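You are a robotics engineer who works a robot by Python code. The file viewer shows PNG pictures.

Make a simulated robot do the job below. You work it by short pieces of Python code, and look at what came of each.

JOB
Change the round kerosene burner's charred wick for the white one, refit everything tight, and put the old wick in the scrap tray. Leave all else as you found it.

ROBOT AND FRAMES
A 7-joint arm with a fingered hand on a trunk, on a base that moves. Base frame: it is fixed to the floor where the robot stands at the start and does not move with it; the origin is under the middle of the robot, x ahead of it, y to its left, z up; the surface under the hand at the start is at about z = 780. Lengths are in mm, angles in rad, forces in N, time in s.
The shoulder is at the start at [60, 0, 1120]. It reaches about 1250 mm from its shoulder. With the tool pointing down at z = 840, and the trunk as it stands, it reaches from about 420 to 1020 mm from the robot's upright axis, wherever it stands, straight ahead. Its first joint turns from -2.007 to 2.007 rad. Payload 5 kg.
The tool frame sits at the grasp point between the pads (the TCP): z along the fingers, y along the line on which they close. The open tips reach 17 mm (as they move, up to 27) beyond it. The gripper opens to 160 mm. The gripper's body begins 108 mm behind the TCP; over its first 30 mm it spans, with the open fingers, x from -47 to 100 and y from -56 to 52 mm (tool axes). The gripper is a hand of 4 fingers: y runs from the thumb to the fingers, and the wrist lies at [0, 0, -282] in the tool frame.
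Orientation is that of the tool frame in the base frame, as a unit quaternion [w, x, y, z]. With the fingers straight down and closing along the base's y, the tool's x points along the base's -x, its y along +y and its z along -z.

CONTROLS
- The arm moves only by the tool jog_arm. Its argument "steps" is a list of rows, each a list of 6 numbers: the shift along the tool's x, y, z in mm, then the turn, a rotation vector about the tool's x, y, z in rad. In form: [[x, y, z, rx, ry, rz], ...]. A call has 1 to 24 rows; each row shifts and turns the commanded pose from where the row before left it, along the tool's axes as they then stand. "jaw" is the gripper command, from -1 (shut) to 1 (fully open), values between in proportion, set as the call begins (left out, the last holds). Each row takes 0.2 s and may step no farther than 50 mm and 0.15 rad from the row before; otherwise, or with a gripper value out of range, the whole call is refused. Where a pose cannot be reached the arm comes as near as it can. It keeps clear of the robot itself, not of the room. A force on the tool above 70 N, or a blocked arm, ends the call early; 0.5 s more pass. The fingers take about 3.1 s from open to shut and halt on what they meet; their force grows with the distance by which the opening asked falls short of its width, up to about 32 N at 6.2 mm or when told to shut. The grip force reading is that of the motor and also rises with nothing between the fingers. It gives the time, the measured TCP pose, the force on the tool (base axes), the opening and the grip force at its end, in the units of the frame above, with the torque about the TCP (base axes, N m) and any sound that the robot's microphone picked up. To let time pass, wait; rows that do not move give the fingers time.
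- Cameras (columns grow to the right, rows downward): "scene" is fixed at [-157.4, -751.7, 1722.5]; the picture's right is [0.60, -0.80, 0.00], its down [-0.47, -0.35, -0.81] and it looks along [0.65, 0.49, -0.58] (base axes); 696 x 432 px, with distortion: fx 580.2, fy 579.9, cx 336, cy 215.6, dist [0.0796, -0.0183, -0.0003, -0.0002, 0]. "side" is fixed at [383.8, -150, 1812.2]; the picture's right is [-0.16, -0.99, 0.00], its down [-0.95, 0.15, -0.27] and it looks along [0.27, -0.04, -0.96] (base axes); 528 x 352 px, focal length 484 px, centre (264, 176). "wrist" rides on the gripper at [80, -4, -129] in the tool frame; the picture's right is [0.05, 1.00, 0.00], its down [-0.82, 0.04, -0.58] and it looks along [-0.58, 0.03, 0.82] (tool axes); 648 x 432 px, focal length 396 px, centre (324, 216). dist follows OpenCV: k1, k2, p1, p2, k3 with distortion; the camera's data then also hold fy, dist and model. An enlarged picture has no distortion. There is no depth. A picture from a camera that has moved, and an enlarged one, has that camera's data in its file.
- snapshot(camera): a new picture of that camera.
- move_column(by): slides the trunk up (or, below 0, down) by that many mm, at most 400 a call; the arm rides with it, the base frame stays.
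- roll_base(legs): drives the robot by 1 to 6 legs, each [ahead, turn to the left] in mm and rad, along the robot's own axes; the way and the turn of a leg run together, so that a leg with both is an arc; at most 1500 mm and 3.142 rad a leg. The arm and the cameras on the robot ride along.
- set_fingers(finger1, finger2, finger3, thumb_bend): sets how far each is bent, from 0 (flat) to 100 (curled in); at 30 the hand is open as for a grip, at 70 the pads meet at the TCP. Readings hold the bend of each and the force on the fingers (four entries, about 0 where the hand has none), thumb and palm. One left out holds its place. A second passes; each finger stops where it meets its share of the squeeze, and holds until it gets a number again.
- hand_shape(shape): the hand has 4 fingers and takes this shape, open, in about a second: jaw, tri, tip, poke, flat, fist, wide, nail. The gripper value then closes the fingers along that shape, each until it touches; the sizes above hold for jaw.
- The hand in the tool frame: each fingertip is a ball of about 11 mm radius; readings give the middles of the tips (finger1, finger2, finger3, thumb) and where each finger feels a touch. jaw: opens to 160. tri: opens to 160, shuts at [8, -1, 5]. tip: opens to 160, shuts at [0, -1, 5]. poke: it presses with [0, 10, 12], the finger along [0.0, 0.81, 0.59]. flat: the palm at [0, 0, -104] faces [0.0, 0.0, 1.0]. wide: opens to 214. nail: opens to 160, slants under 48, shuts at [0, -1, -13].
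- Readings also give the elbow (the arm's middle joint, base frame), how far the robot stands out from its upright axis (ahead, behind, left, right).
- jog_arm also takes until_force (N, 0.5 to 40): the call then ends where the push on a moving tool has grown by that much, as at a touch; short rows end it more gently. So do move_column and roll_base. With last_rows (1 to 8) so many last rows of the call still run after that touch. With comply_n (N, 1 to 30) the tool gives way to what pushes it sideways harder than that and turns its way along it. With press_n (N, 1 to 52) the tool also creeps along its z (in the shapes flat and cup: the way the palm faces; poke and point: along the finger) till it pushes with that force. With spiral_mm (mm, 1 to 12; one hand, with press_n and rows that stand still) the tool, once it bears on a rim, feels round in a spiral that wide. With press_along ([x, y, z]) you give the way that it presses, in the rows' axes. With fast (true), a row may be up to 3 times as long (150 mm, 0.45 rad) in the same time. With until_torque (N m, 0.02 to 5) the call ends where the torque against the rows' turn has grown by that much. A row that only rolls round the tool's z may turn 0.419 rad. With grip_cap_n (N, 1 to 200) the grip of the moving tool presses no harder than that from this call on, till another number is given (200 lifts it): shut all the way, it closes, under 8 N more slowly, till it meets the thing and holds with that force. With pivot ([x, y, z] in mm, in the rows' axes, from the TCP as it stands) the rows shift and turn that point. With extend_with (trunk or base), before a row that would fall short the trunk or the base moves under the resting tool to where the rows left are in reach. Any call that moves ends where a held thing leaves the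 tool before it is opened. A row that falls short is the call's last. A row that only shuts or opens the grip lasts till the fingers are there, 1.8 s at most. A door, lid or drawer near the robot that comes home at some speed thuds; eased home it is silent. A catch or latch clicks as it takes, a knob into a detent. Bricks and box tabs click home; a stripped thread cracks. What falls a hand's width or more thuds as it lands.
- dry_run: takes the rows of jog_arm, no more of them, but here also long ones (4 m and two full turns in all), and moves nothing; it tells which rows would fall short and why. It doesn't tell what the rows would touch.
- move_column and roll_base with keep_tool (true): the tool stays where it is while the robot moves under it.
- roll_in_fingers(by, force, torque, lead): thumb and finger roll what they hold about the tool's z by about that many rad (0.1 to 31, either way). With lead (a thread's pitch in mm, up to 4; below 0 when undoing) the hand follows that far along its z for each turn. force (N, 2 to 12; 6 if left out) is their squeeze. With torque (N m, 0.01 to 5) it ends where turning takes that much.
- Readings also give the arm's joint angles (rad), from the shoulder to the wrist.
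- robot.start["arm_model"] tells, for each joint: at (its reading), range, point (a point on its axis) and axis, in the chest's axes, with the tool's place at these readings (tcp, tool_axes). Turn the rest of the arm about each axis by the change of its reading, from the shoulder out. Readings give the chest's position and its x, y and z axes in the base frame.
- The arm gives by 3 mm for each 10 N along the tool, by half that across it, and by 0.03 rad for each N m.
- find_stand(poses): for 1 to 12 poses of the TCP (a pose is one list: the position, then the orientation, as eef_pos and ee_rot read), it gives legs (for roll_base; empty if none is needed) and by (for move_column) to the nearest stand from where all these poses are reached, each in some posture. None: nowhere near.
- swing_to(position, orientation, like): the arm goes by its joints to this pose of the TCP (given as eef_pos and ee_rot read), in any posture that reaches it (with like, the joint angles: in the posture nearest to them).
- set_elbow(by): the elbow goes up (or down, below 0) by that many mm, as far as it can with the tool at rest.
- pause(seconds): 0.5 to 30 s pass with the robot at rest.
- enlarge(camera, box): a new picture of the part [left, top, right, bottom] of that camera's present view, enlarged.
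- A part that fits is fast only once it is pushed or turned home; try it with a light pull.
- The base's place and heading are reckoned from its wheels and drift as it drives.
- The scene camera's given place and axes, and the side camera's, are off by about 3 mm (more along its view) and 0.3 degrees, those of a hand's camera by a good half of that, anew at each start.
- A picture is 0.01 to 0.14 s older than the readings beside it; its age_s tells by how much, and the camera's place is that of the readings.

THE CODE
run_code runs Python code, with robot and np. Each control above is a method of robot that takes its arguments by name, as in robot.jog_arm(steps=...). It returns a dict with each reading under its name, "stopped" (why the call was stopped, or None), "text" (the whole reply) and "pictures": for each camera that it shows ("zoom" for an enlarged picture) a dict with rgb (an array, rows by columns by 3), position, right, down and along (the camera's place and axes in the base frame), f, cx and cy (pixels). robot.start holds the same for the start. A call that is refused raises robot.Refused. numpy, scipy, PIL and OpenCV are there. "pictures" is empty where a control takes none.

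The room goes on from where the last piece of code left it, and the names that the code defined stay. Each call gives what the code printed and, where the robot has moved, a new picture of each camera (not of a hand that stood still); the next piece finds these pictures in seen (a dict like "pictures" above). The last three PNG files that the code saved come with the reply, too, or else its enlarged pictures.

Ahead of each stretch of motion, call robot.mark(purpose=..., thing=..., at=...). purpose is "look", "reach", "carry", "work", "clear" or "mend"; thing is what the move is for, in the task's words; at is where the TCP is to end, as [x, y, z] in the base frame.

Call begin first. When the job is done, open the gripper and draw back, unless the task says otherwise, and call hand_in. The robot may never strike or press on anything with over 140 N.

Request:
begin()

```text
The code runs in /workdir/runs/start0.
time: 0.0
eef_pos: [630.6, 99.7, 1093.3]
ee_rot: [0.0, 0.0, 1.0, -0.001]
wrist_force: [-0.1, 0.0, 0.4]
moment: [0.03, -0.01, 0.03]
grip_width: 160.0
grasp_force: 0.0
shape: jaw
bend: [30.0, 30.0, 30.0, 30.0]
finger forces: [0.0, 0.0, 0.1, 0.1, 0.0, 0.1]
fingertips: [[29.8, 90.5, 8.1], [-0.3, 90.1, 6.6], [-30.1, 90.3, 7.2], [0.5, -92.4, 4.4]]
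joint angles: [0.103, 0.272, 0.328, 1.89, -0.105, 0.995, -1.3]
elbow: [233.8, -3.4, 1590.3]
trunk travel left (down, up): [-475.0, 515.0]
robot x, y, heading: [-0.7, 1.0, 0.001]
stands out: [692.0, 310.0, 350.0, 350.0]
chest position: [-0.9, -0.5, 1120.0]
chest axes: [[1.0, 0.0, -0.0001], [0.0, 1.0, -0.0001], [0.0001, 0.0001, 1.0]]
at 0 s; pictures: scene, wrist, side
```

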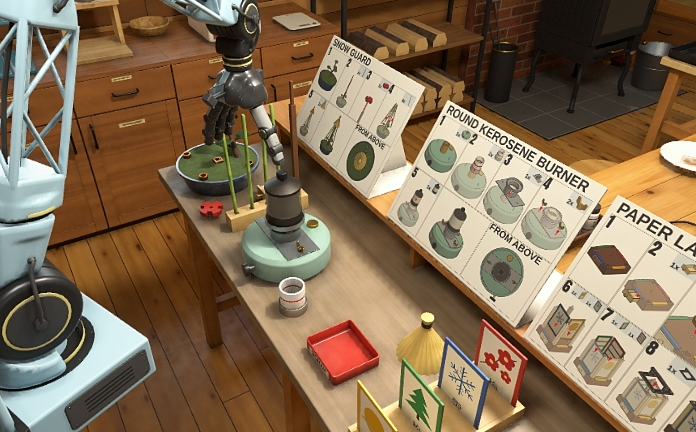

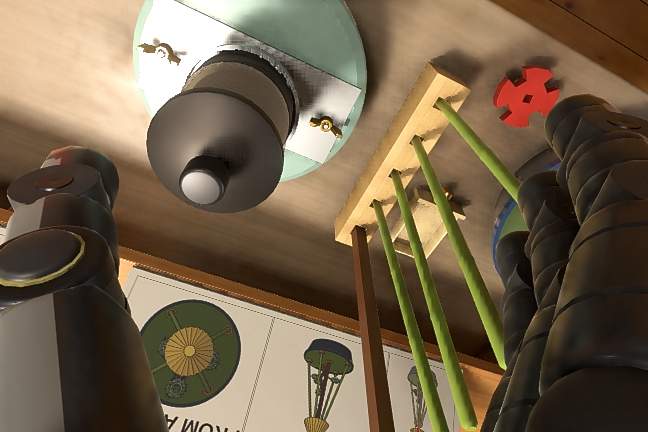

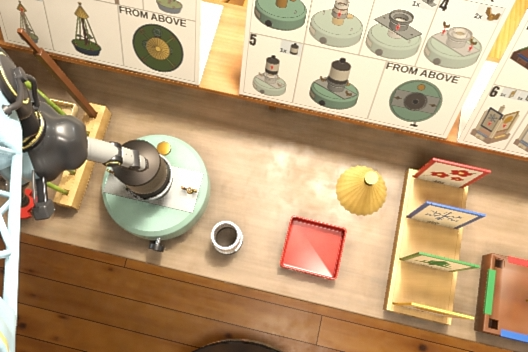

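```python
from PIL import Image
import json
print(robot.start.keys())
print(robot.start['arm_model'])
def sv(r,name,key='zoom'):
    Image.fromarray(r['pictures'][key]['rgb']).save(name)
r=robot.enlarge(camera='scene',box=[380,95,610,325]); sv(r,'a.png'); print(r['text']); print({k:v for k,v in r['pictures']['zoom'].items() if k!='rgb'}, r['pictures']['zoom']['rgb'].shape)
r=robot.enlarge(camera='scene',box=[225,160,355,330]); sv(r,'b.png')
r=robot.enlarge(camera='side',box=[90,120,260,270]); sv(r,'c.png')
```

```text
dict_keys(['stopped', 'text', 'time', 'eef_pos', 'ee_rot', 'wrist_force', 'moment', 'grip_width', 'grasp_force', 'shape', 'bend', 'finger forces', 'fingertips', 'joint angles', 'elbow', 'trunk travel left (down, up)', 'robot x, y, heading', 'stands out', 'chest position', 'chest axes', 'pictures', 'arm_model'])
{'at': [0.10367, 0.2721, 0.32812, 1.89054, -0.1042, 0.99501, -1.30079], 'range': [[-1.95477, 1.95477], [-0.31416, 2.70526], [-2.56563, 2.56563], [0.03491, 2.56563], [-2.86234, 2.86234], [-2.00713, 2.00713], [-3.00197, 3.00197]], 'point': [[59.9, -0.1, -99.9], [59.9, -0.1, 0.1], [99.9, -4.3, 144.3], [234.0, -4.2, 469.9], [376.9, 30.6, 425.7], [630.3, 100.7, 255.2], [630.3, 100.6, 185.2]], 'axis': [[0.0001, 0.0001, -1.0], [0.1034, 0.9946, 0.0001], [0.2673, -0.0279, 0.9632], [-0.2108, 0.9737, 0.0867], [0.8086, 0.2235, -0.5442], [-0.2668, 0.9638, -0.0006], [0.0004, -0.0005, -1.0]], 'slides': [False, False, False, False, False, False, False], 'tcp': [630.4, 100.5, -26.5], 'tool_axes': [[-1.0, 0.0, -0.0004], [0.0, 1.0, -0.0005], [0.0004, -0.0005, -1.0]]}
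1.89 times; it has an f, cx and cy of its own
{'position': array([-157.4, -751.7, 1722.5]), 'right': array([ 0.6015, -0.7989,  0.    ]), 'down': array([-0.4652, -0.3502, -0.813 ]), 'along': array([ 0.6495,  0.489 , -0.5823]), 'f': 1098.2, 'cx': 51.1, 'cy': 227.5, 'age_s': 0.014} (434, 696, 3)
at 0 s; pictures: a.png, b.png, c.png
```

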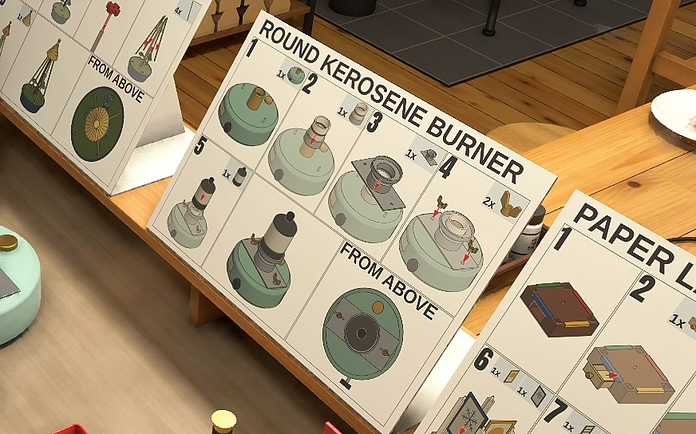

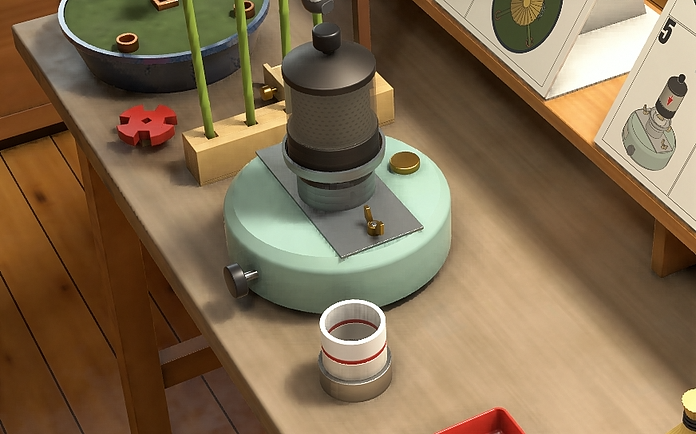

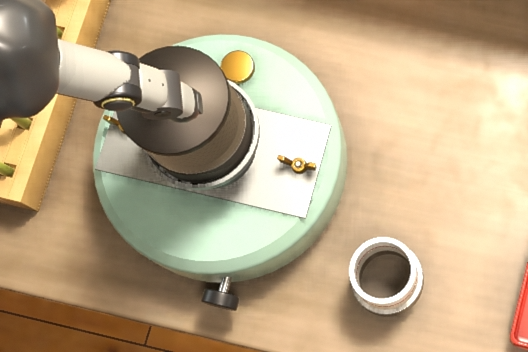

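```python
r=robot.enlarge(camera='scene',box=[415,115,515,205]); sv(r,'a.png')
r=robot.enlarge(camera='scene',box=[475,160,585,255]); sv(r,'b.png')
r=robot.enlarge(camera='scene',box=[385,175,495,270]); sv(r,'c.png')
```

```text
at 0 s; pictures: a.png, b.png, c.png
```

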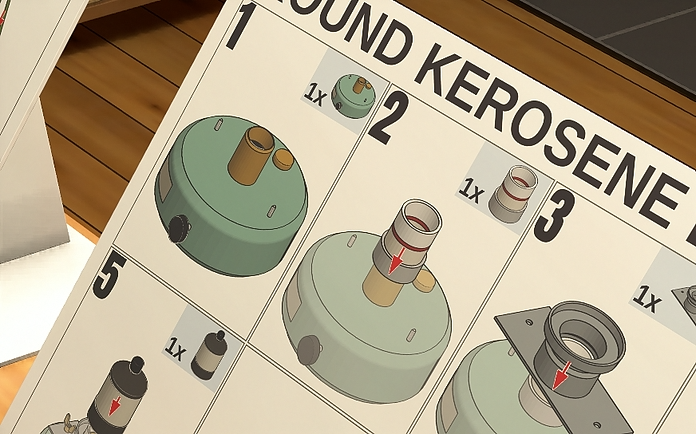

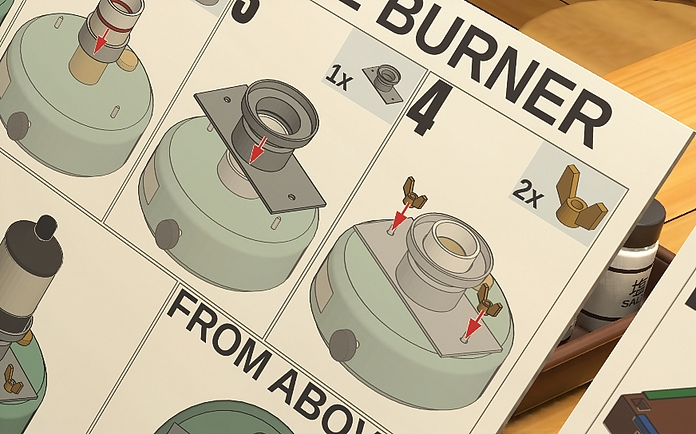

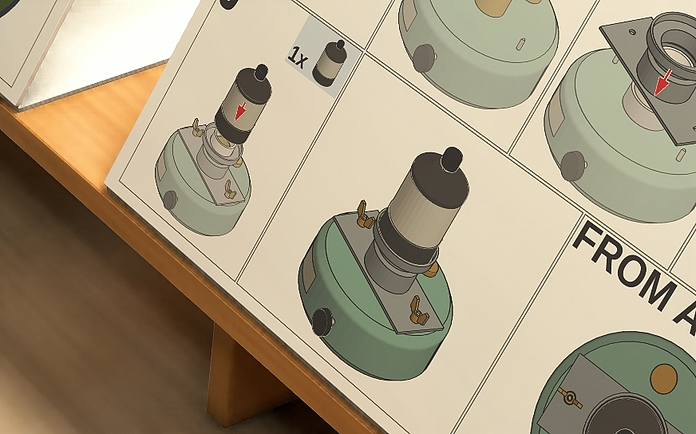

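```python
r=robot.enlarge(camera='side',box=[235,0,375,95]); sv(r,'a.png')
r=robot.enlarge(camera='side',box=[340,0,500,130]); sv(r,'b.png')
r=robot.enlarge(camera='wrist',box=[110,0,400,220]); sv(r,'c.png')
```

```text
at 0 s; pictures: a.png, b.png, c.png
```

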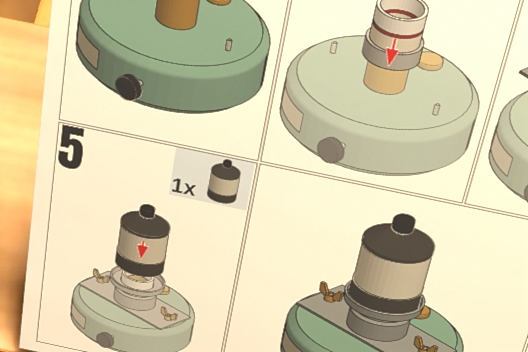

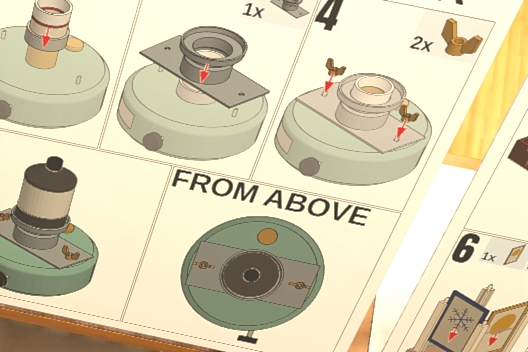

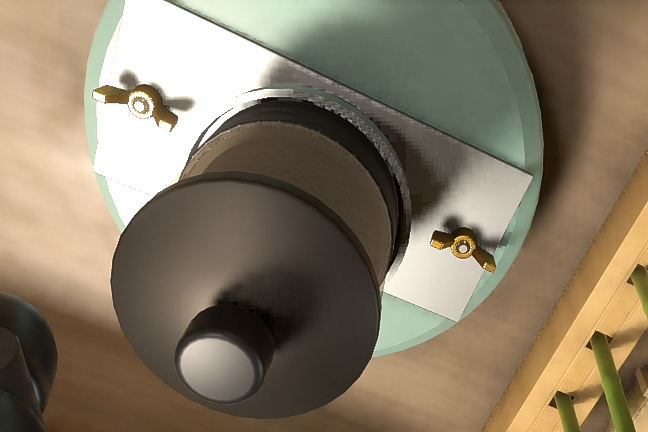

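```python
import cv2
from scipy.spatial.transform import Rotation as Rot
np.set_printoptions(precision=2,suppress=True,linewidth=150)
Z={}
def zoom(cam,box,name):
    r=robot.enlarge(camera=cam,box=box); p=r['pictures']['zoom']; Z[name]=p
    Image.fromarray(p['rgb']).save(name+'.png'); return p
def ray(p,u,v):
    if 'dist' in p and p['dist'] is not None and np.any(np.array(p['dist'])!=0):
        K=np.array([[p['f'],0,p['cx']],[0,p.get('fy',p['f']),p['cy']],[0,0,1.]])
        x,y=cv2.undistortPoints(np.array([[[u,v]]],float),K,np.array(p['dist'],float))[0,0]
    else:
        x=(u-p['cx'])/p['f']; y=(v-p['cy'])/p['f']
    d=np.array(p['along'])+x*np.array(p['right'])+y*np.array(p['down'])
    return np.array(p['position'],float), d/np.linalg.norm(d)
def onz(p,u,v,z):
    o,d=ray(p,u,v); return o+d*(z-o[2])/d[2]
def tri(*obs):
    A=np.zeros((3,3)); b=np.zeros(3); rs=[]
    for p,u,v in obs:
        o,d=ray(p,u,v); M=np.eye(3)-np.outer(d,d); A+=M; b+=M@o; rs.append((o,M))
    X=np.linalg.solve(A,b)
    return X,[round(float(np.linalg.norm(M@(X-o))),2) for o,M in rs]
def proj(p,X):
    X=np.atleast_2d(np.array(X,float))-np.array(p['position'])
    z=X@np.array(p['along']); x=X@np.array(p['right'])/z; y=X@np.array(p['down'])/z
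    return np.stack([p['cx']+p['f']*x,p['cy']+p['f']*y],1)
for k,p in robot.start['pictures'].items(): print(k,{a:b for a,b in p.items() if a!='rgb'})
zoom('scene',[235,205,345,290],'s1'); zoom('side',[100,135,215,250],'t1'); zoom('scene',[235,155,345,240],'s2')
```

```text
scene {'position': array([-157.4, -751.7, 1722.5]), 'right': array([ 0.6, -0.8,  0. ]), 'down': array([-0.47, -0.35, -0.81]), 'along': array([ 0.65,  0.49, -0.58]), 'f': 580.2, 'cx': 336.0, 'cy': 215.6, 'fy': 579.9, 'dist': array([ 0.08, -0.02, -0.  , -0.  ,  0.  ]), 'model': 'radial', 'age_s': 0.014}
wrist {'position': array([ 549.1,   96. , 1221.3]), 'right': array([-0.05,  1.  ,  0.  ]), 'down': array([0.81, 0.04, 0.58]), 'along': array([ 0.58,  0.03, -0.82]), 'f': 396.4, 'cx': 324.0, 'cy': 216.0, 'age_s': 0.046}
side {'position': array([ 383.8, -150. , 1812.2]), 'right': array([-0.16, -0.99,  0.  ]), 'down': array([-0.95,  0.15, -0.27]), 'along': array([ 0.27, -0.04, -0.96]), 'f': 483.6, 'cx': 264.0, 'cy': 176.0, 'age_s': 0.024}
at 0 s; pictures: s1.png, t1.png, s2.png
```

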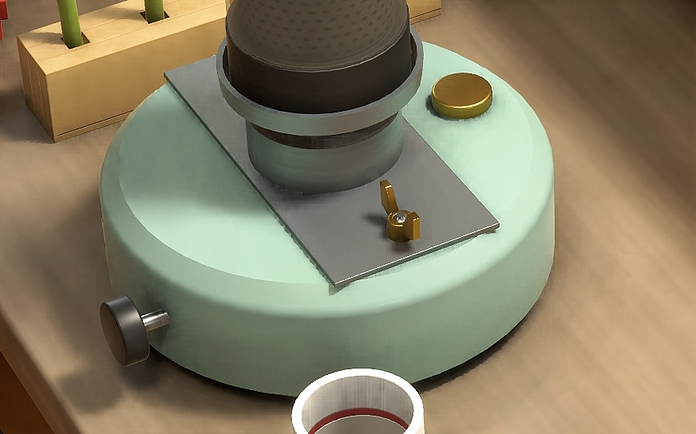

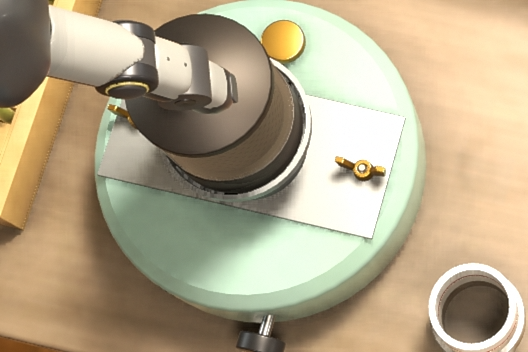

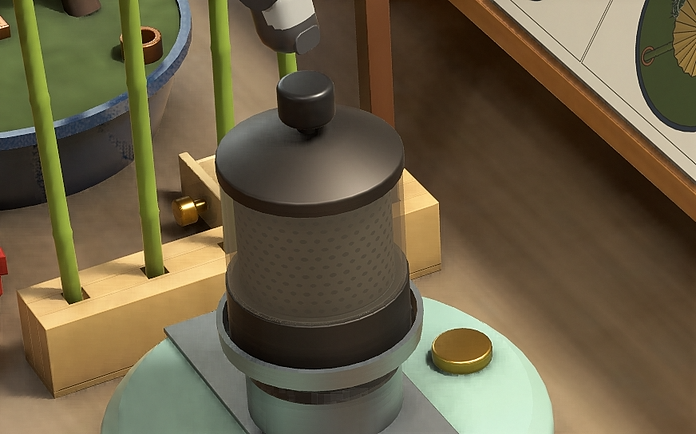

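```python
zoom('wrist',[110,0,400,220],'w1'); zoom('scene',[255,265,395,395],'s3'); zoom('side',[195,200,355,295],'t2')
```

```text
at 0 s; pictures: w1.png, s3.png, t2.png
```

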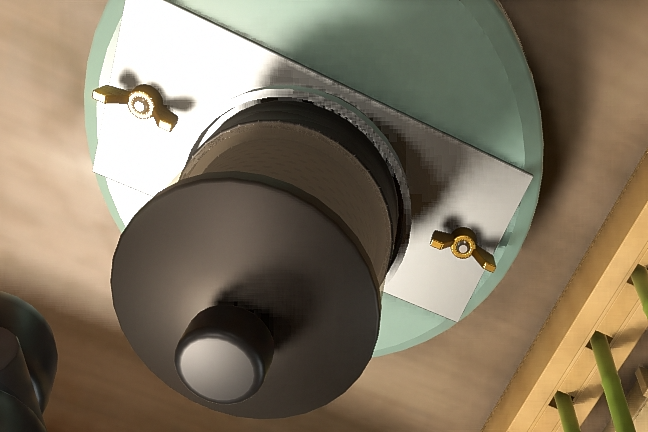

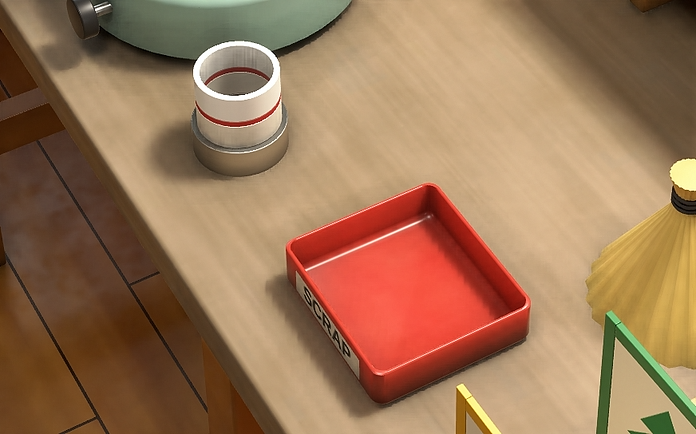

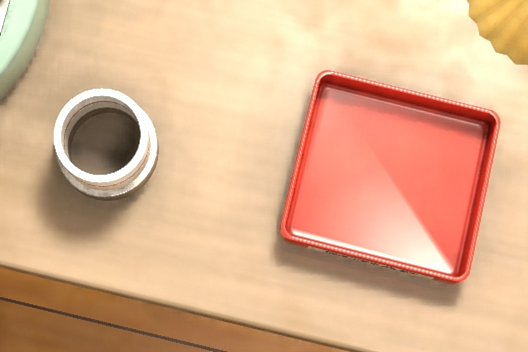

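```python
s1,t1,s2,w1,s3,t2=[Z[k] for k in ['s1','t1','s2','w1','s3','t2']]
print('corner far -y',tri((s1,498,225),(t1,405,116),(w1,93,171)), tri((s1,498,225),(t1,405,116)))
print('corner near -y',tri((s1,335,285),(t1,372,237)))
print('corner near +y',tri((s1,164,73),(t1,99,175),(w1,533,175)), tri((s1,164,73),(t1,99,175)))
print('stud -y',tri((s1,400,217),(t1,362,167.5),(w1,141,104)), tri((s1,400,217),(t1,362,167.5)))
print('knob top',tri((s2,305,84),(w1,219,368)))
print('wick top',tri((s3,236.5,70.5),(t2,102,136)))
for a,b in [((289,243),(284,234)),((430,183),(322,72)),((530,301),(498,114)),((378,374),(465,281))]:
    print('tray',tri((s3,*a),(t2,*b)))
print('cap',tri((s1,462,90),(t1,283,40)))
```

```text
corner far -y (array([676.49, -71.41, 852.92]), [2.77, 1.85, 3.76]) (array([679.22, -70.94, 852.03]), [1.22, 1.22])
corner near -y (array([599.82, -39.35, 853.02]), [1.25, 1.25])
corner near +y (array([667.48, 134.93, 855.38]), [4.24, 1.23, 4.76]) (array([670.02, 134.46, 855.31]), [1.99, 1.99])
stud -y (array([642.67, -39.76, 863.8 ]), [3.59, 1.59, 4.31]) (array([645.29, -39.76, 863.44]), [1.66, 1.66])
knob top (array([ 672.22,   31.58, 1030.72]), [3.96, 3.96])
wick top (array([544.46, -99.17, 847.99]), [1.75, 1.75])
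tray (array([ 472.61, -200.56,  812.77]), [2.18, 2.18])
tray (array([ 568.42, -240.5 ,  811.51]), [0.79, 0.79])
tray (array([ 524.52, -345.81,  812.64]), [1.13, 1.13])
tray (array([ 426.64, -305.23,  812.11]), [1.5, 1.5])
cap (array([744.03,   3.44, 859.05]), [1.87, 1.87])
at 0 s; pictures: none, as the robot has not moved
```

```python
zoom('scene',[170,70,340,245],'s4'); zoom('side',[0,15,140,225],'t3'); zoom('wrist',[310,40,540,280],'w2')
for n,uv in dict(a=(141,104),b=(463,249)).items(): print(n,onz(w1,*uv,863))
for uv in [(93,171),(533,175),(458,322)]: print(onz(w1,*uv,853))
```

```text
a [638.56 -38.51 863.  ]
b [698.08 105.6  863.  ]
[672.52 -70.36 853.  ]
[663.61 136.88 853.  ]
[743.24 105.46 853.  ]
at 0 s; pictures: s4.png, t3.png, w2.png
```

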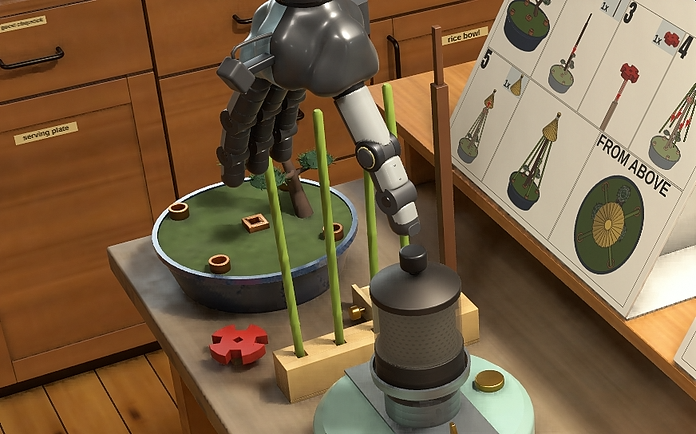

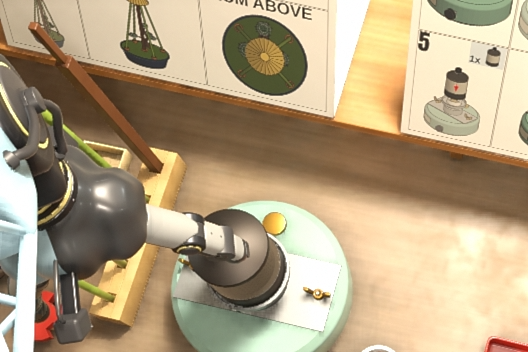

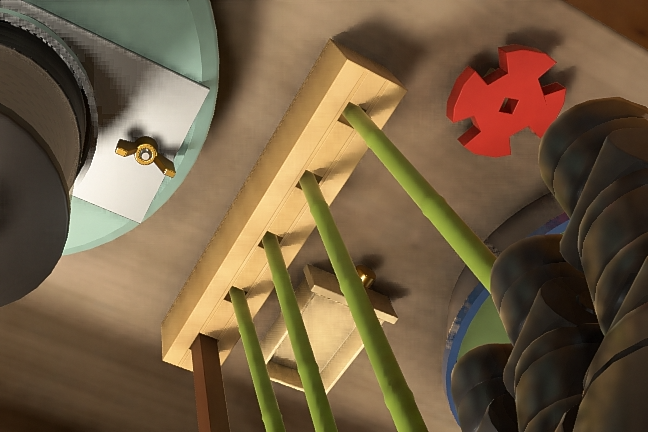

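```python
s4,t3,w2=Z['s4'],Z['t3'],Z['w2']
print('foot1',tri((s4,301,354),(w2,352,113),(t3,112,297)))
print('foot2',tri((s4,340,341),(w2,309,183),(t3,123,264)))
for uv in [(352,113),(309,183),(270,242),(237,295),(205,345)]: print(onz(w2,*uv,825))
w0=robot.start['pictures']['wrist']
print('top2',tri((s4,318,112),(w0,468,425)))
print('brown top',tri((s4,437,28),(t3,35,25)))
print('top4',tri((s4,387,86),(t3,42,112)))
# heights of the vertical sticks
for name,xy,uv in [('1',onz(w2,352,113,825),(269,160)),('2',onz(w2,309,183,825),(318,112)),('4',onz(w2,237,295,825),(387,86))]:
    for z in [1040,1060,1080,1100,1120]: print(name,z,proj(s4,[xy[0],xy[1],z]))
```

```text
foot1 (array([685.92, 218.58, 829.96]), [4.21, 5.79, 2.16])
foot2 (array([728.99, 203.19, 828.49]), [4.74, 4.83, 0.98])
[681.96 221.98 825.  ]
[725.72 205.69 825.  ]
[767.08 188.58 825.  ]
[808.22 172.89 825.  ]
[851.13 155.93 825.  ]
top2 (array([ 694.16,  156.23, 1137.49]), [8.02, 8.02])
brown top (array([ 858.43,  153.3 , 1156.49]), [1.89, 1.89])
top4 (array([ 794.58,  167.61, 1113.81]), [3.25, 3.25])
1 1040 [[270.1  181.02]]
1 1060 [[267.8  162.83]]
1 1080 [[265.46 144.34]]
1 1100 [[263.08 125.54]]
1 1120 [[260.66 106.41]]
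2 1040 [[313.55 168.87]]
2 1060 [[311.64 150.84]]
2 1080 [[309.69 132.51]]
2 1100 [[307.72 113.89]]
2 1120 [[305.7   94.95]]
4 1040 [[393.73 147.43]]
4 1060 [[392.5  129.69]]
4 1080 [[391.26 111.67]]
4 1100 [[389.99  93.36]]
4 1120 [[388.7   74.75]]
at 0 s; pictures: none, as the robot has not moved
```

```python
def ortho(p,z,x0,x1,y0,y1,s=1.5,grid=50):
    # up = +x, left = +y
    H=int((x1-x0)*s); W=int((y1-y0)*s)
    xs=x1-np.arange(H)/s; ys=y1-np.arange(W)/s
    X,Y=np.meshgrid(xs,ys,indexing='ij')
    uv=proj(p,np.stack([X.ravel(),Y.ravel(),np.full(X.size,z)],1)).reshape(H,W,2).astype(np.float32)
    im=cv2.remap(p['rgb'],uv[...,0],uv[...,1],cv2.INTER_CUBIC)
    if grid:
        for x in np.arange(np.ceil(x0/grid)*grid,x1,grid):
            r=int((x1-x)*s); cv2.line(im,(0,r),(W,r),(0,0,255),1); cv2.putText(im,str(int(x)),(2,r-2),0,0.4,(0,0,0),1)
        for y in np.arange(np.ceil(y0/grid)*grid,y1,grid):
            c=int((y1-y)*s); cv2.line(im,(c,0),(c,H),(0,0,255),1); cv2.putText(im,str(int(y)),(c+2,10),0,0.4,(0,0,0),1)
    return im
t0=robot.start['pictures']['side']
Image.fromarray(ortho(t0,780,350,950,-520,300,1.2)).save('o.png')
zoom('scene',[370,195,420,235],'x')
zoom('wrist',[300,100,360,145],'n2');zoom('wrist',[130,30,190,75],'n1')
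Image.fromarray(ortho(t0,780,350,950,-520,300,1.2)).save('o.png')
```

```text
at 0 s; pictures: n2.png, n1.png, o.png
```

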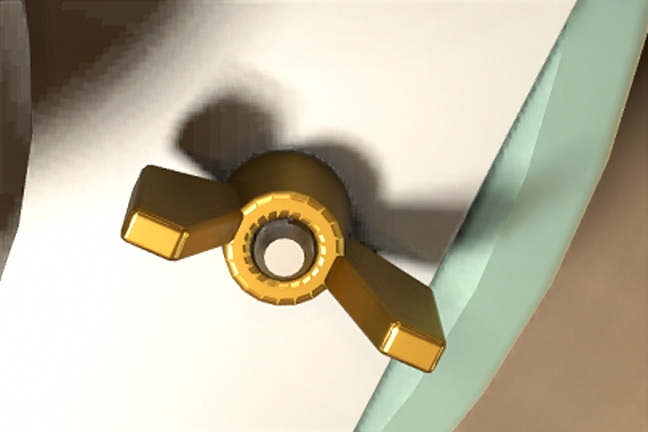

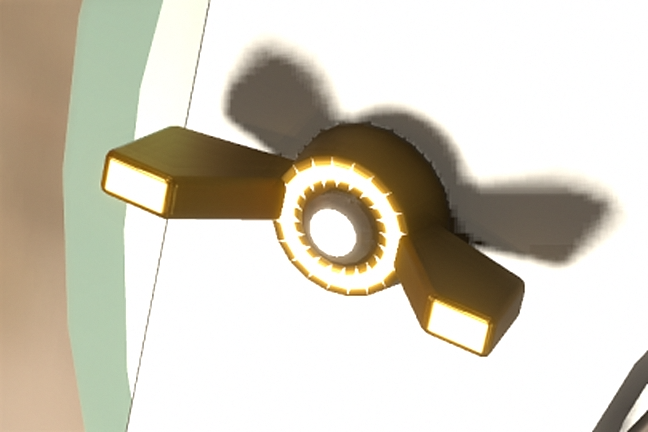

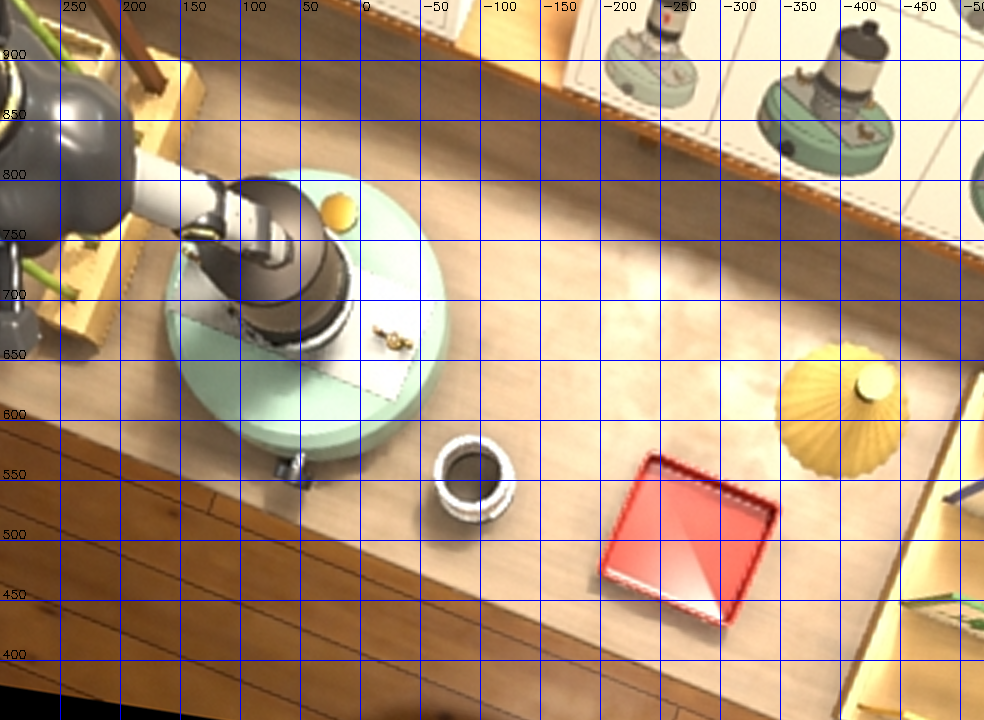

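```python
s0=robot.start['pictures']['scene']
print('sheet corner',tri((s0,388,216),(t0,239,98)), tri((s0,513,329),(t0,445,139)))
def heights(p,uvs,xy):
    out=[]
    for uv in uvs:
        o,d=ray(p,*uv)
        t=((np.array(xy)-o[:2])@d[:2])/(d[:2]@d[:2]); X=o+t*d
        out.append((round(X[2],1), round(float(np.cross(d[:2]/np.linalg.norm(d[:2]),X[:2]-xy)),1), round((X-o)@p['along']/p['f'],4)))
    return out
C=np.array([673,32.5])
print(heights(s2,[(305,84),(305,112),(310,158),(319,322),(325,400)],C))
zoom('scene',[265,165,305,195],'k'); zoom('scene',[255,195,325,255],'k2'); zoom('scene',[265,272,325,322],'k3')
```

```text
sheet corner (array([ 810.2 , -170.15,  914.26]), [6.91, 6.91]) (array([ 654.22, -554.93,  912.5 ]), [0.13, 0.13])
[(np.float64(1033.1), -3.1, np.float64(0.4466)), (np.float64(1018.5), -2.3, np.float64(0.4495)), (np.float64(993.9), -3.2, np.float64(0.4543)), (np.float64(902.0), -2.5, np.float64(0.4723)), (np.float64(855.6), -3.0, np.float64(0.4814))]
at 0 s; pictures: k.png, k2.png, k3.png
```

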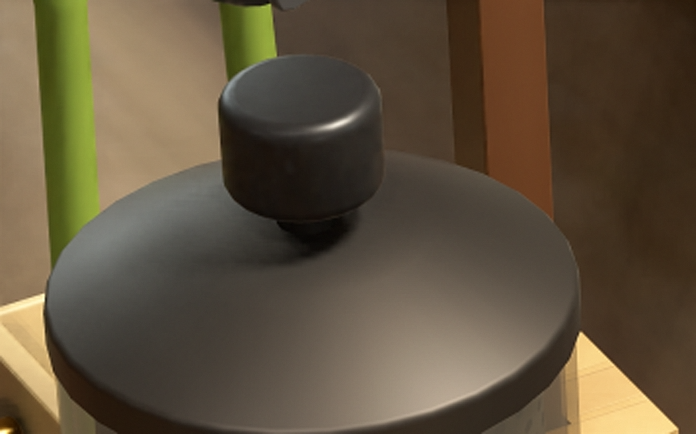

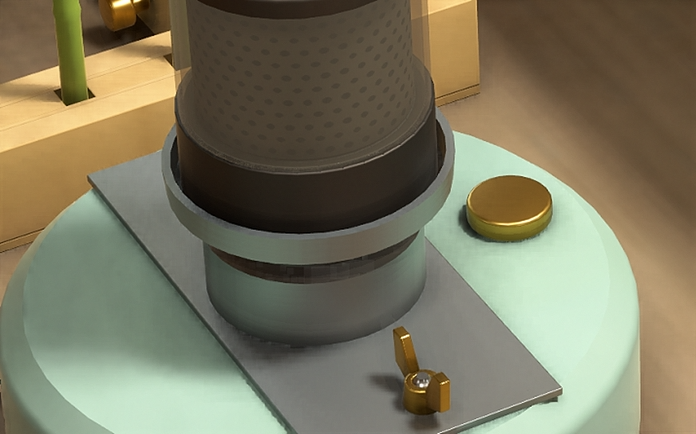

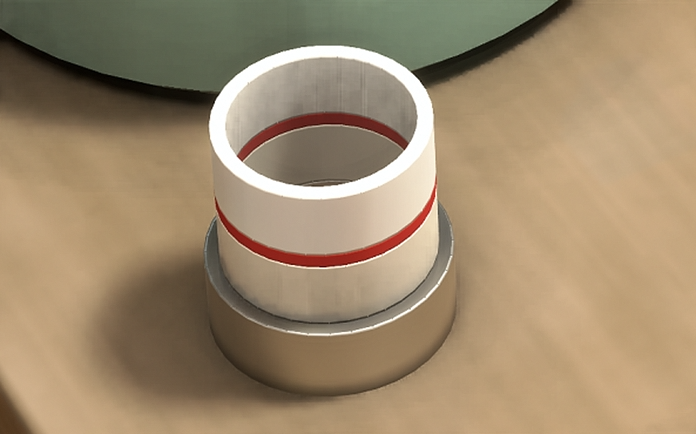

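```python
R0=np.diag([-1.,1,-1])
def Ryaw(deg): return Rot.from_euler('z',deg,degrees=True).as_matrix()@R0
def q2R(q): return Rot.from_quat([q[1],q[2],q[3],q[0]]).as_matrix()
def yaw_of(R):
    M=R@R0.T; return np.degrees(np.arctan2(M[1,0],M[0,0]))
C0=np.array([669.,33.]); TA=np.radians(-22.4)
Xt=np.array([np.cos(TA),np.sin(TA)]); Yt=np.array([-np.sin(TA),np.cos(TA)])
def T(a,b,z): return np.r_[C0+a*Xt+b*Yt,z]
def toT(P): d=np.array(P)[:2]-C0; return np.array([d@Xt,d@Yt])
class S: pass
S.last=robot.start; S.p=np.array(robot.start['eef_pos'],float); S.R=Ryaw(0); S.log=[]
def rows_from(poses,p=None,R=None):
    p=S.p if p is None else p; R=S.R if R is None else R; rows=[]
    for pn,Rn in poses:
        rows.append([float(x) for x in np.r_[R.T@(pn-p),Rot.from_matrix(R.T@Rn).as_rotvec()]]); p,R=pn,Rn
    return rows
def plan(wps,v=45,w=0.13,rnd=30,ease=True,nmin=1):
    # wps: [(pos, yaw or R)], corners rounded, eased at both ends
    P=[S.p]+[np.array(a,float) for a,_ in wps]
    Rs=[S.R]+[(Ryaw(b) if np.isscalar(b) else b) for _,b in wps]
    Rr=[np.zeros(3)]
    for i in range(1,len(Rs)): Rr.append(Rr[-1]+Rot.from_matrix(Rs[i]@Rs[i-1].T).as_rotvec())
    Q=[np.r_[a,b] for a,b in zip(P,Rr)]
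    pts=[Q[0]]
    for i in range(1,len(Q)-1):
        l0=np.linalg.norm(P[i]-P[i-1]); l1=np.linalg.norm(P[i+1]-P[i])
        a=Q[i]+(Q[i-1]-Q[i])*min(0.5,rnd/max(l0,1e-6)); b=Q[i]+(Q[i+1]-Q[i])*min(0.5,rnd/max(l1,1e-6))
        for t in np.linspace(0,1,15): pts.append((1-t)**2*a+2*t*(1-t)*Q[i]+t*t*b)
    pts.append(Q[-1]); pts=np.array(pts); d=np.diff(pts,axis=0)
    c=np.maximum(np.linalg.norm(d[:,:3],axis=1)/v,np.linalg.norm(d[:,3:],axis=1)/w)+1e-9
    s=np.r_[0,np.cumsum(c)]; L=s[-1]
    n=max(nmin,1)
    while True:
        wt=np.array([min(1,(i+1)*0.38,(n-i)*0.3) for i in range(n)]) if ease else np.ones(n)
        if wt.sum()>=L-1e-6: break
        n+=1
    ss=np.cumsum(wt)/wt.sum()*L
    out=[]
    for x in ss:
        q=np.array([np.interp(x,s,pts[:,k]) for k in range(6)])
        out.append((q[:3],Rot.from_rotvec(q[3:]).as_matrix()@Rs[0]))
    out[-1]=(P[-1],Rs[-1])
    return out
def show(r,full=False):
    S.last=r; R=q2R(r['ee_rot']); S.log.append({k:v for k,v in r.items() if k!='pictures'})
    print('t',r['time'],'pos',np.array(r['eef_pos']),'cmd',S.p,'yaw %.1f'%yaw_of(R),'zax',np.round(R[:,2],3).tolist(),'F',r['wrist_force'],'M',r['moment'],'w',r['grip_width'],'gf',r['grasp_force'],'q7',r['joint angles'][-1],'stop:',r['stopped'])
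    print('   tips',r['fingertips'],'ff',r['finger forces'])
    ex=[l for l in r['text'].split('\n') if l.split(':')[0] not in robot.start]
    if ex: print('   ',' | '.join(ex))
    if full: print(r['text'])
    return r
def run(poses,**kw):
    rows=rows_from(poses); assert len(rows)<=24,len(rows)
    r=robot.jog_arm(steps=rows,**kw)
    if r['stopped'] or any(k in kw for k in ('press_n','comply_n')):
        S.p=np.array(r['eef_pos'],float); S.R=q2R(r['ee_rot'])
    else: S.p,S.R=poses[-1]
    return show(r)
def go(wps,v=45,w=0.13,rnd=30,ease=True,nmin=1,hold=0,**kw):
    poses=plan(wps,v,w,rnd,ease,nmin); poses+= [poses[-1]]*hold
    return run(poses,**kw)
def jaw(mm): return float(np.clip(mm/80-1,-1,1))
def tipsW(r=None):
    r=r or S.last; return np.array(r['eef_pos'])+np.array(r['fingertips'])@q2R(r['ee_rot']).T
def dry(wps):
    r=robot.dry_run(steps=rows_from([(np.array(a,float),Ryaw(b)) for a,b in wps])); print(r['text'])
dry([(T(0,0,1075),45),(T(0,0,1029),45),(T(135,-125,1080),55),(T(135,-125,915),55),(T(0,-78,950),68),(T(0,-78,870),68),(T(0,-78,870),85),(T(-100,-245,900),55),(T(-100,-245,800),55),(T(0,78,950),68),(T(0,78,870),90),(T(65,-250,950),68),(T(65,-250,820),68)])
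```

```text
every row is in reach
fingertips at the last pose, as now bent (base frame): [[539.0, -216.0, 813.0], [550.0, -188.0, 813.0], [562.0, -161.0, 813.0], [719.0, -257.0, 816.0]]
at 0 s; pictures: scene, wrist, side
```

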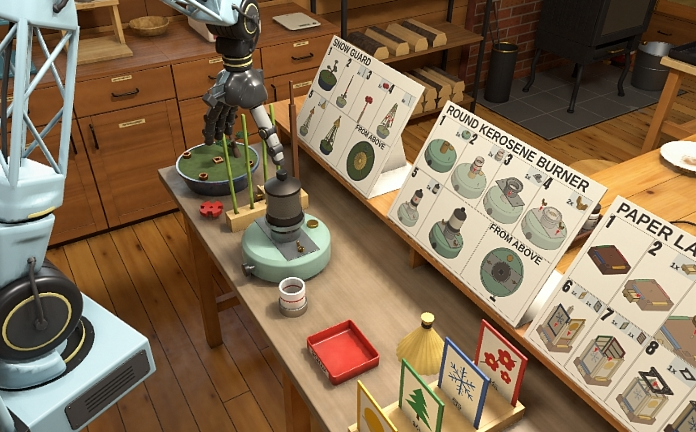

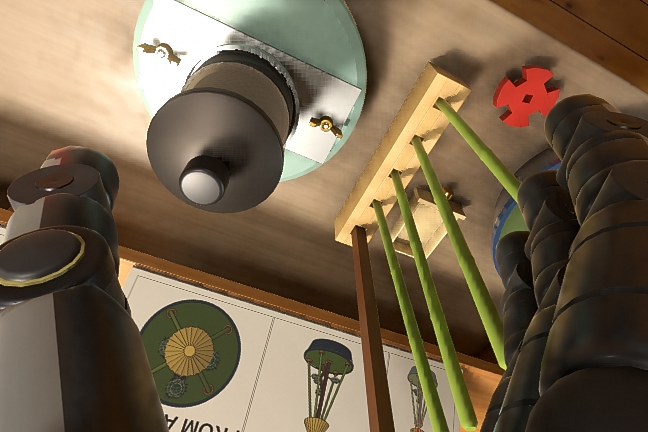

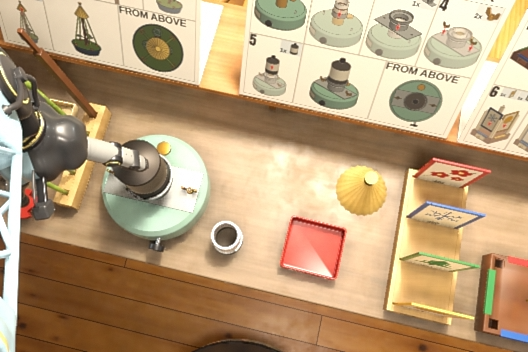

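```python
robot.mark(purpose='reach',thing='chimney',at=[673,39,1029])
go([([673,39,1070],55)])
r=show(robot.hand_shape(shape='tri'),True)
```

```text
t 2.5 pos [ 673.3   38.7 1070.5] cmd [ 673.   39. 1070.] yaw 54.9 zax [0.001, -0.002, -1.0] F [0.6, 0.7, 0.0] M [0.0, -0.04, 0.01] w 160.0 gf 0.0 q7 -2.292 stop: None
   tips [[29.7, 89.3, 6.1], [-0.3, 90.1, 6.6], [-29.2, 89.9, 5.8], [0.5, -92.4, 4.4]] ff [0.0, 0.1, 0.1, 0.0, 0.0, 0.0]
    joints allow a turn about the tool's z of: [6.283, -1.396]
t 3.4 pos [ 673.4   39.  1070.2] cmd [ 673.   39. 1070.] yaw 54.8 zax [0.0, 0.0, -1.0] F [0.3, 0.7, 0.7] M [0.0, 0.01, 0.0] w 160.0 gf 0.0 q7 -2.29 stop: None
   tips [[29.7, 89.3, 6.1], [-0.3, 90.1, 6.6], [-29.5, 122.7, -12.5], [-0.6, -93.4, 3.6]] ff [0.1, 0.0, 0.0, 0.0, 0.0, 0.0]
time: 3.4
eef_pos: [673.4, 39.0, 1070.2]
ee_rot: [0.0, -0.46, 0.888, 0.0]
wrist_force: [0.3, 0.7, 0.7]
moment: [0.0, 0.01, 0.0]
grip_width: 160.0
grasp_force: 0.0
shape: tri
bend: [30.0, 30.0, 3.0, 29.0]
finger forces: [0.1, 0.0, 0.0, 0.0, 0.0, 0.0]
fingertips: [[29.7, 89.3, 6.1], [-0.3, 90.1, 6.6], [-29.5, 122.7, -12.5], [-0.6, -93.4, 3.6]]
joint angles: [0.305, 0.375, 0.463, 1.824, -0.197, 0.988, -2.29]
elbow: [272.7, -47.1, 1569.6]
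trunk travel left (down, up): [-475.0, 515.0]
robot x, y, heading: [-0.7, 1.0, 0.001]
stands out: [769.0, 310.0, 350.0, 350.0]
chest position: [-0.9, -0.5, 1120.0]
chest axes: [[1.0, 0.0, -0.0001], [0.0, 1.0, -0.0001], [0.0001, 0.0001, 1.0]]
at 3 s; pictures: scene, wrist, side
```

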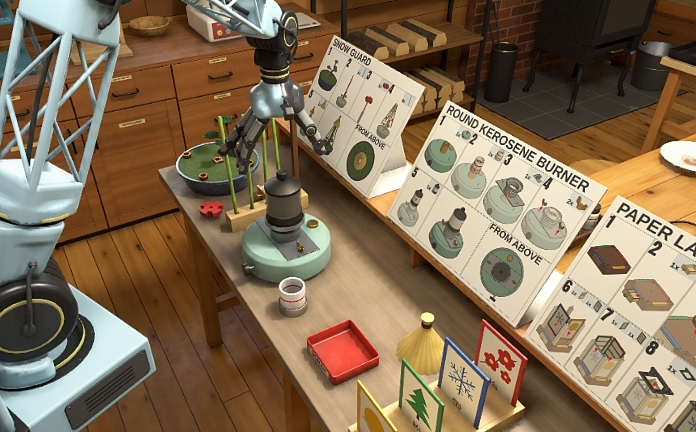

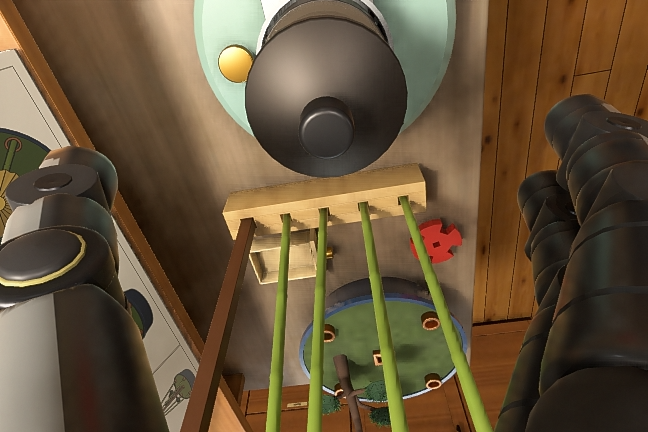

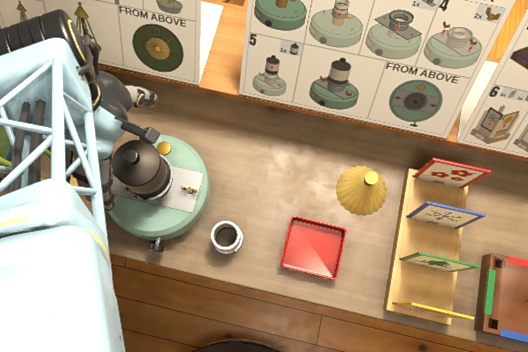

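```python
w3=zoom('wrist',[220,20,430,190],'w3'); W3=seen['wrist']
def circle(c,r,n=90): 
    a=np.linspace(0,2*np.pi,n); return np.array(c,float)+np.stack([r*np.cos(a),r*np.sin(a),0*a],1)
def overlay(p,curves,name,scale=1.5,pts=()):
    im=cv2.resize(p['rgb'],None,fx=scale,fy=scale,interpolation=cv2.INTER_CUBIC)
    for c in curves:
        uv=(proj(p,c)+0.5)*scale-0.5
        cv2.polylines(im,[np.round(uv*16).astype(np.int32)],False,(255,0,255),1,cv2.LINE_AA,4)
    for q in pts:
        uv=(proj(p,q)[0]+0.5)*scale-0.5; cv2.drawMarker(im,tuple(int(round(x)) for x in uv),(0,255,255),cv2.MARKER_CROSS,12,1)
    Image.fromarray(im).save(name+'.png')
print(tri((w1,219,368),(W3,327,133.5)))
print(tri((w2,352,113),(W3,404,201)),tri((w2,309,183),(W3,363,206)),tri((w2,270,242),(W3,324,211)),tri((w2,237,295),(W3,286,217)))
```

```text
(array([ 667.13,   33.61, 1031.29]), [0.3, 0.3])
(array([681.56, 221.28, 828.92]), [0.97, 0.97]) (array([725.02, 205.27, 826.32]), [0.1, 0.1]) (array([766.58, 188.34, 825.33]), [0.31, 0.31]) (array([809.18, 173.15, 823.2 ]), [0.19, 0.19])
at 3 s; pictures: w3.png
```

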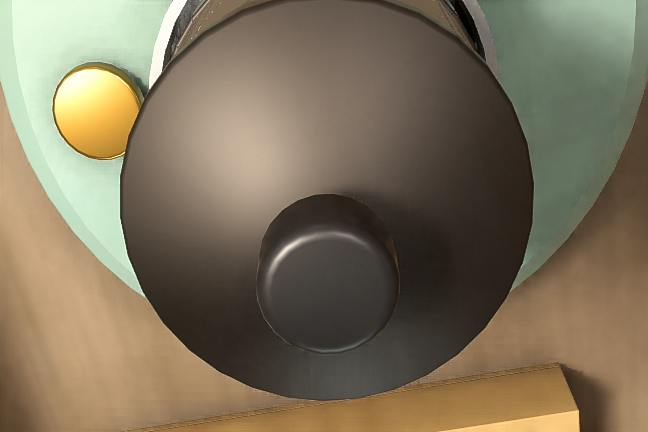

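```python
r=go([([669,36,1040],55)],v=8,nmin=9,jaw=jaw(52))
print(r['bend']); print(tipsW())
```

```text
t 5.7 pos [ 669.    36.2 1040.1] cmd [ 669.   36. 1040.] yaw 54.8 zax [0.0, 0.0, -1.0] F [-1.1, 0.8, 0.4] M [0.02, 0.02, 0.0] w 57.2 gf 0.1 q7 -2.279 stop: None
   tips [[30.2, 37.5, 5.7], [-0.7, 36.0, 5.4], [-29.7, 121.4, -10.9], [0.2, -44.9, 3.8]] ff [0.0, 0.1, 0.0, 0.0, 0.1, 0.1]
    joints allow a turn about the tool's z of: [6.283, -1.396]
[57.0, 57.0, 4.0, 54.0]
[[ 620.95   33.16 1034.4 ]
 [ 640.     57.54 1034.7 ]
 [ 586.97  130.49 1051.  ]
 [ 705.56   10.14 1036.3 ]]
at 6 s; pictures: scene, wrist, side
```

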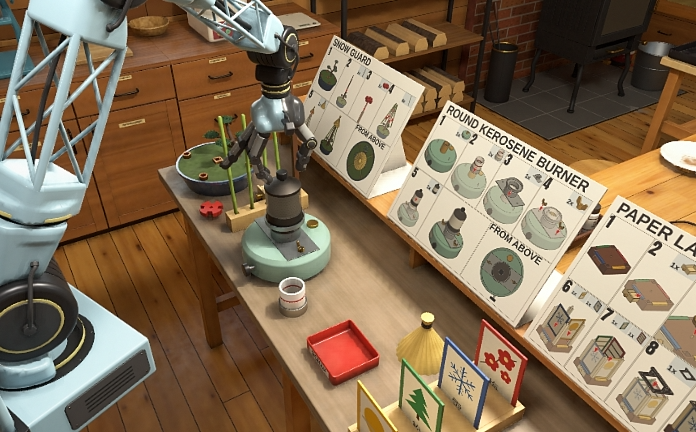

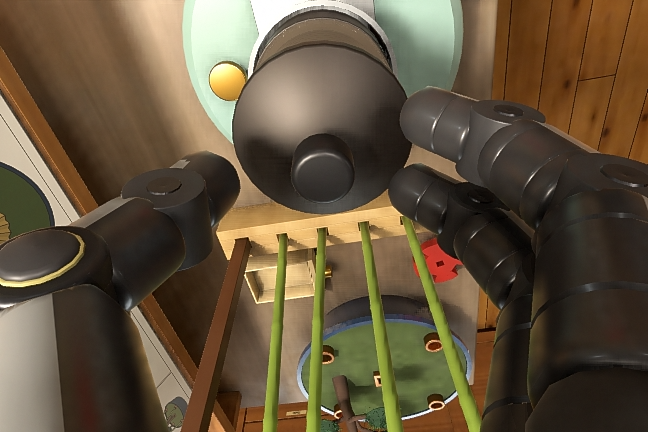

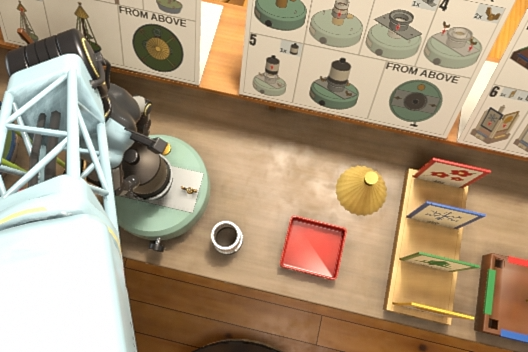

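```python
W4=seen['wrist']
w4=zoom('wrist',[190,100,460,260],'w4')
print(tri((w1,219,368),(w3,328,293),(W4,322.3,177)))
overlay(w4,[circle([667.1,33.6,1031.3],11),circle([667.1,33.6,1029],12.5),circle([667.1,33.6,1013],12.5)],'ov',pts=list(tipsW()))
zoom('scene',[205,70,335,200],'h')
```

```text
(array([ 667.62,   33.57, 1030.69]), [0.17, 0.67, 0.69])
at 6 s; pictures: w4.png, ov.png, h.png
```

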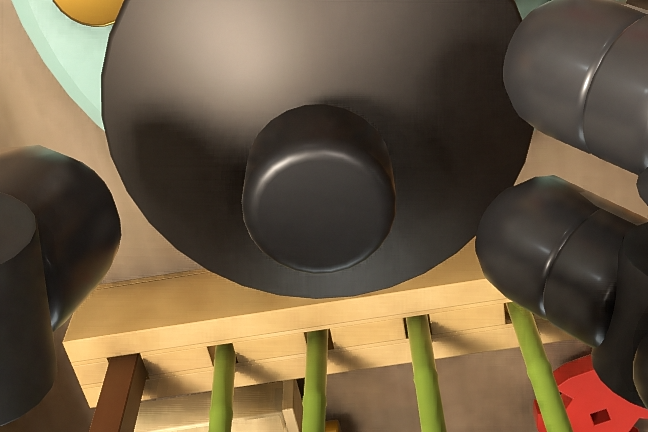

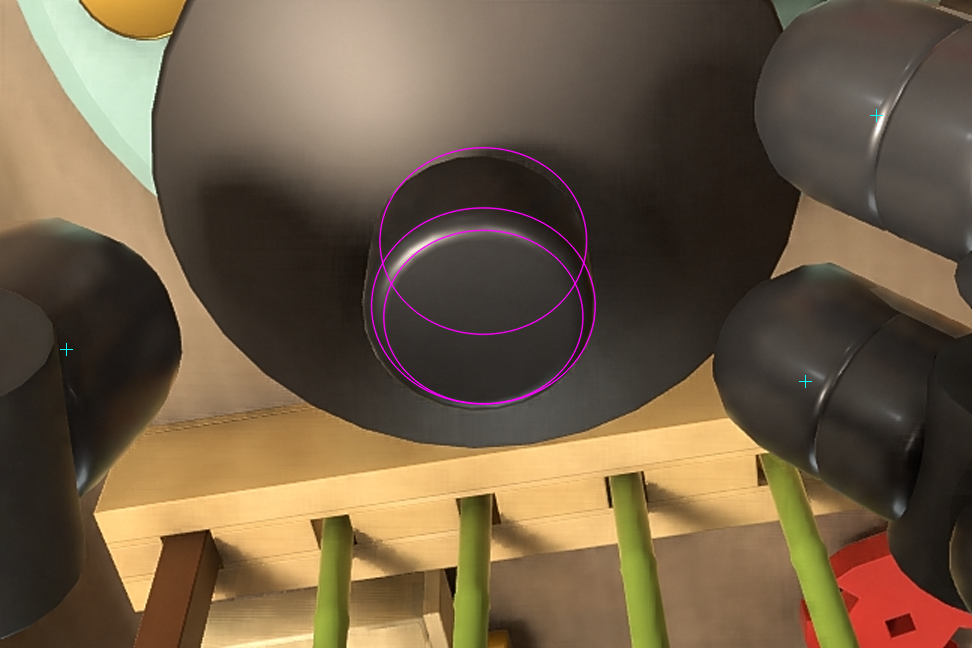

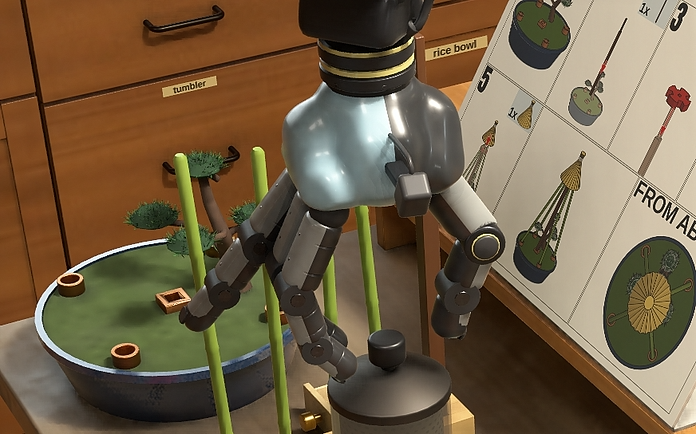

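```python
K=np.array([667.8,33.4]); ytool=Ryaw(55)[:2,1]
p=np.r_[K+2.5*ytool,1027]
r=go([(p,55)],v=8,nmin=3)
r=go([(p,55)],hold=2,jaw=-1,grip_cap_n=16)
print(tipsW(),r['bend'])
```

```text
t 6.9 pos [ 665.9   35.2 1028. ] cmd [ 665.75   34.83 1027.  ] yaw 54.8 zax [0.0, 0.0, -1.0] F [-0.7, -0.3, 0.1] M [-0.03, -0.04, -0.01] w 52.2 gf 0.0 q7 -2.274 stop: None
   tips [[30.2, 37.5, 5.7], [-0.7, 36.0, 5.4], [-29.7, 121.7, -13.1], [0.1, -38.7, 3.6]] ff [0.0, 0.0, 0.1, 0.1, 0.0, 0.1]
    joints allow a turn about the tool's z of: [6.283, -1.396]
t 9.4 pos [ 665.9   35.3 1028.1] cmd [ 665.75   34.83 1027.  ] yaw 54.8 zax [0.0, 0.0, -1.0] F [0.0, -0.3, 0.7] M [0.0, 0.0, 0.0] w 18.9 gf 5.7 q7 -2.274 stop: None
   tips [[29.8, 9.6, 6.4], [0.4, 21.4, 5.9], [-30.7, 120.0, -11.2], [0.3, -27.1, 3.4]] ff [0.0, 0.1, 0.1, 0.1, 0.2, 0.0]
    mean force: [0.14, -0.06, -0.03] | joints allow a turn about the tool's z of: [6.283, -1.396]
[[ 640.87   16.5  1021.7 ]
 [ 648.19   47.32 1022.2 ]
 [ 585.59  129.6  1039.3 ]
 [ 687.86   19.42 1024.7 ]] [70.0, 65.0, 4.0, 63.0]
at 9 s; pictures: scene, wrist, side
```

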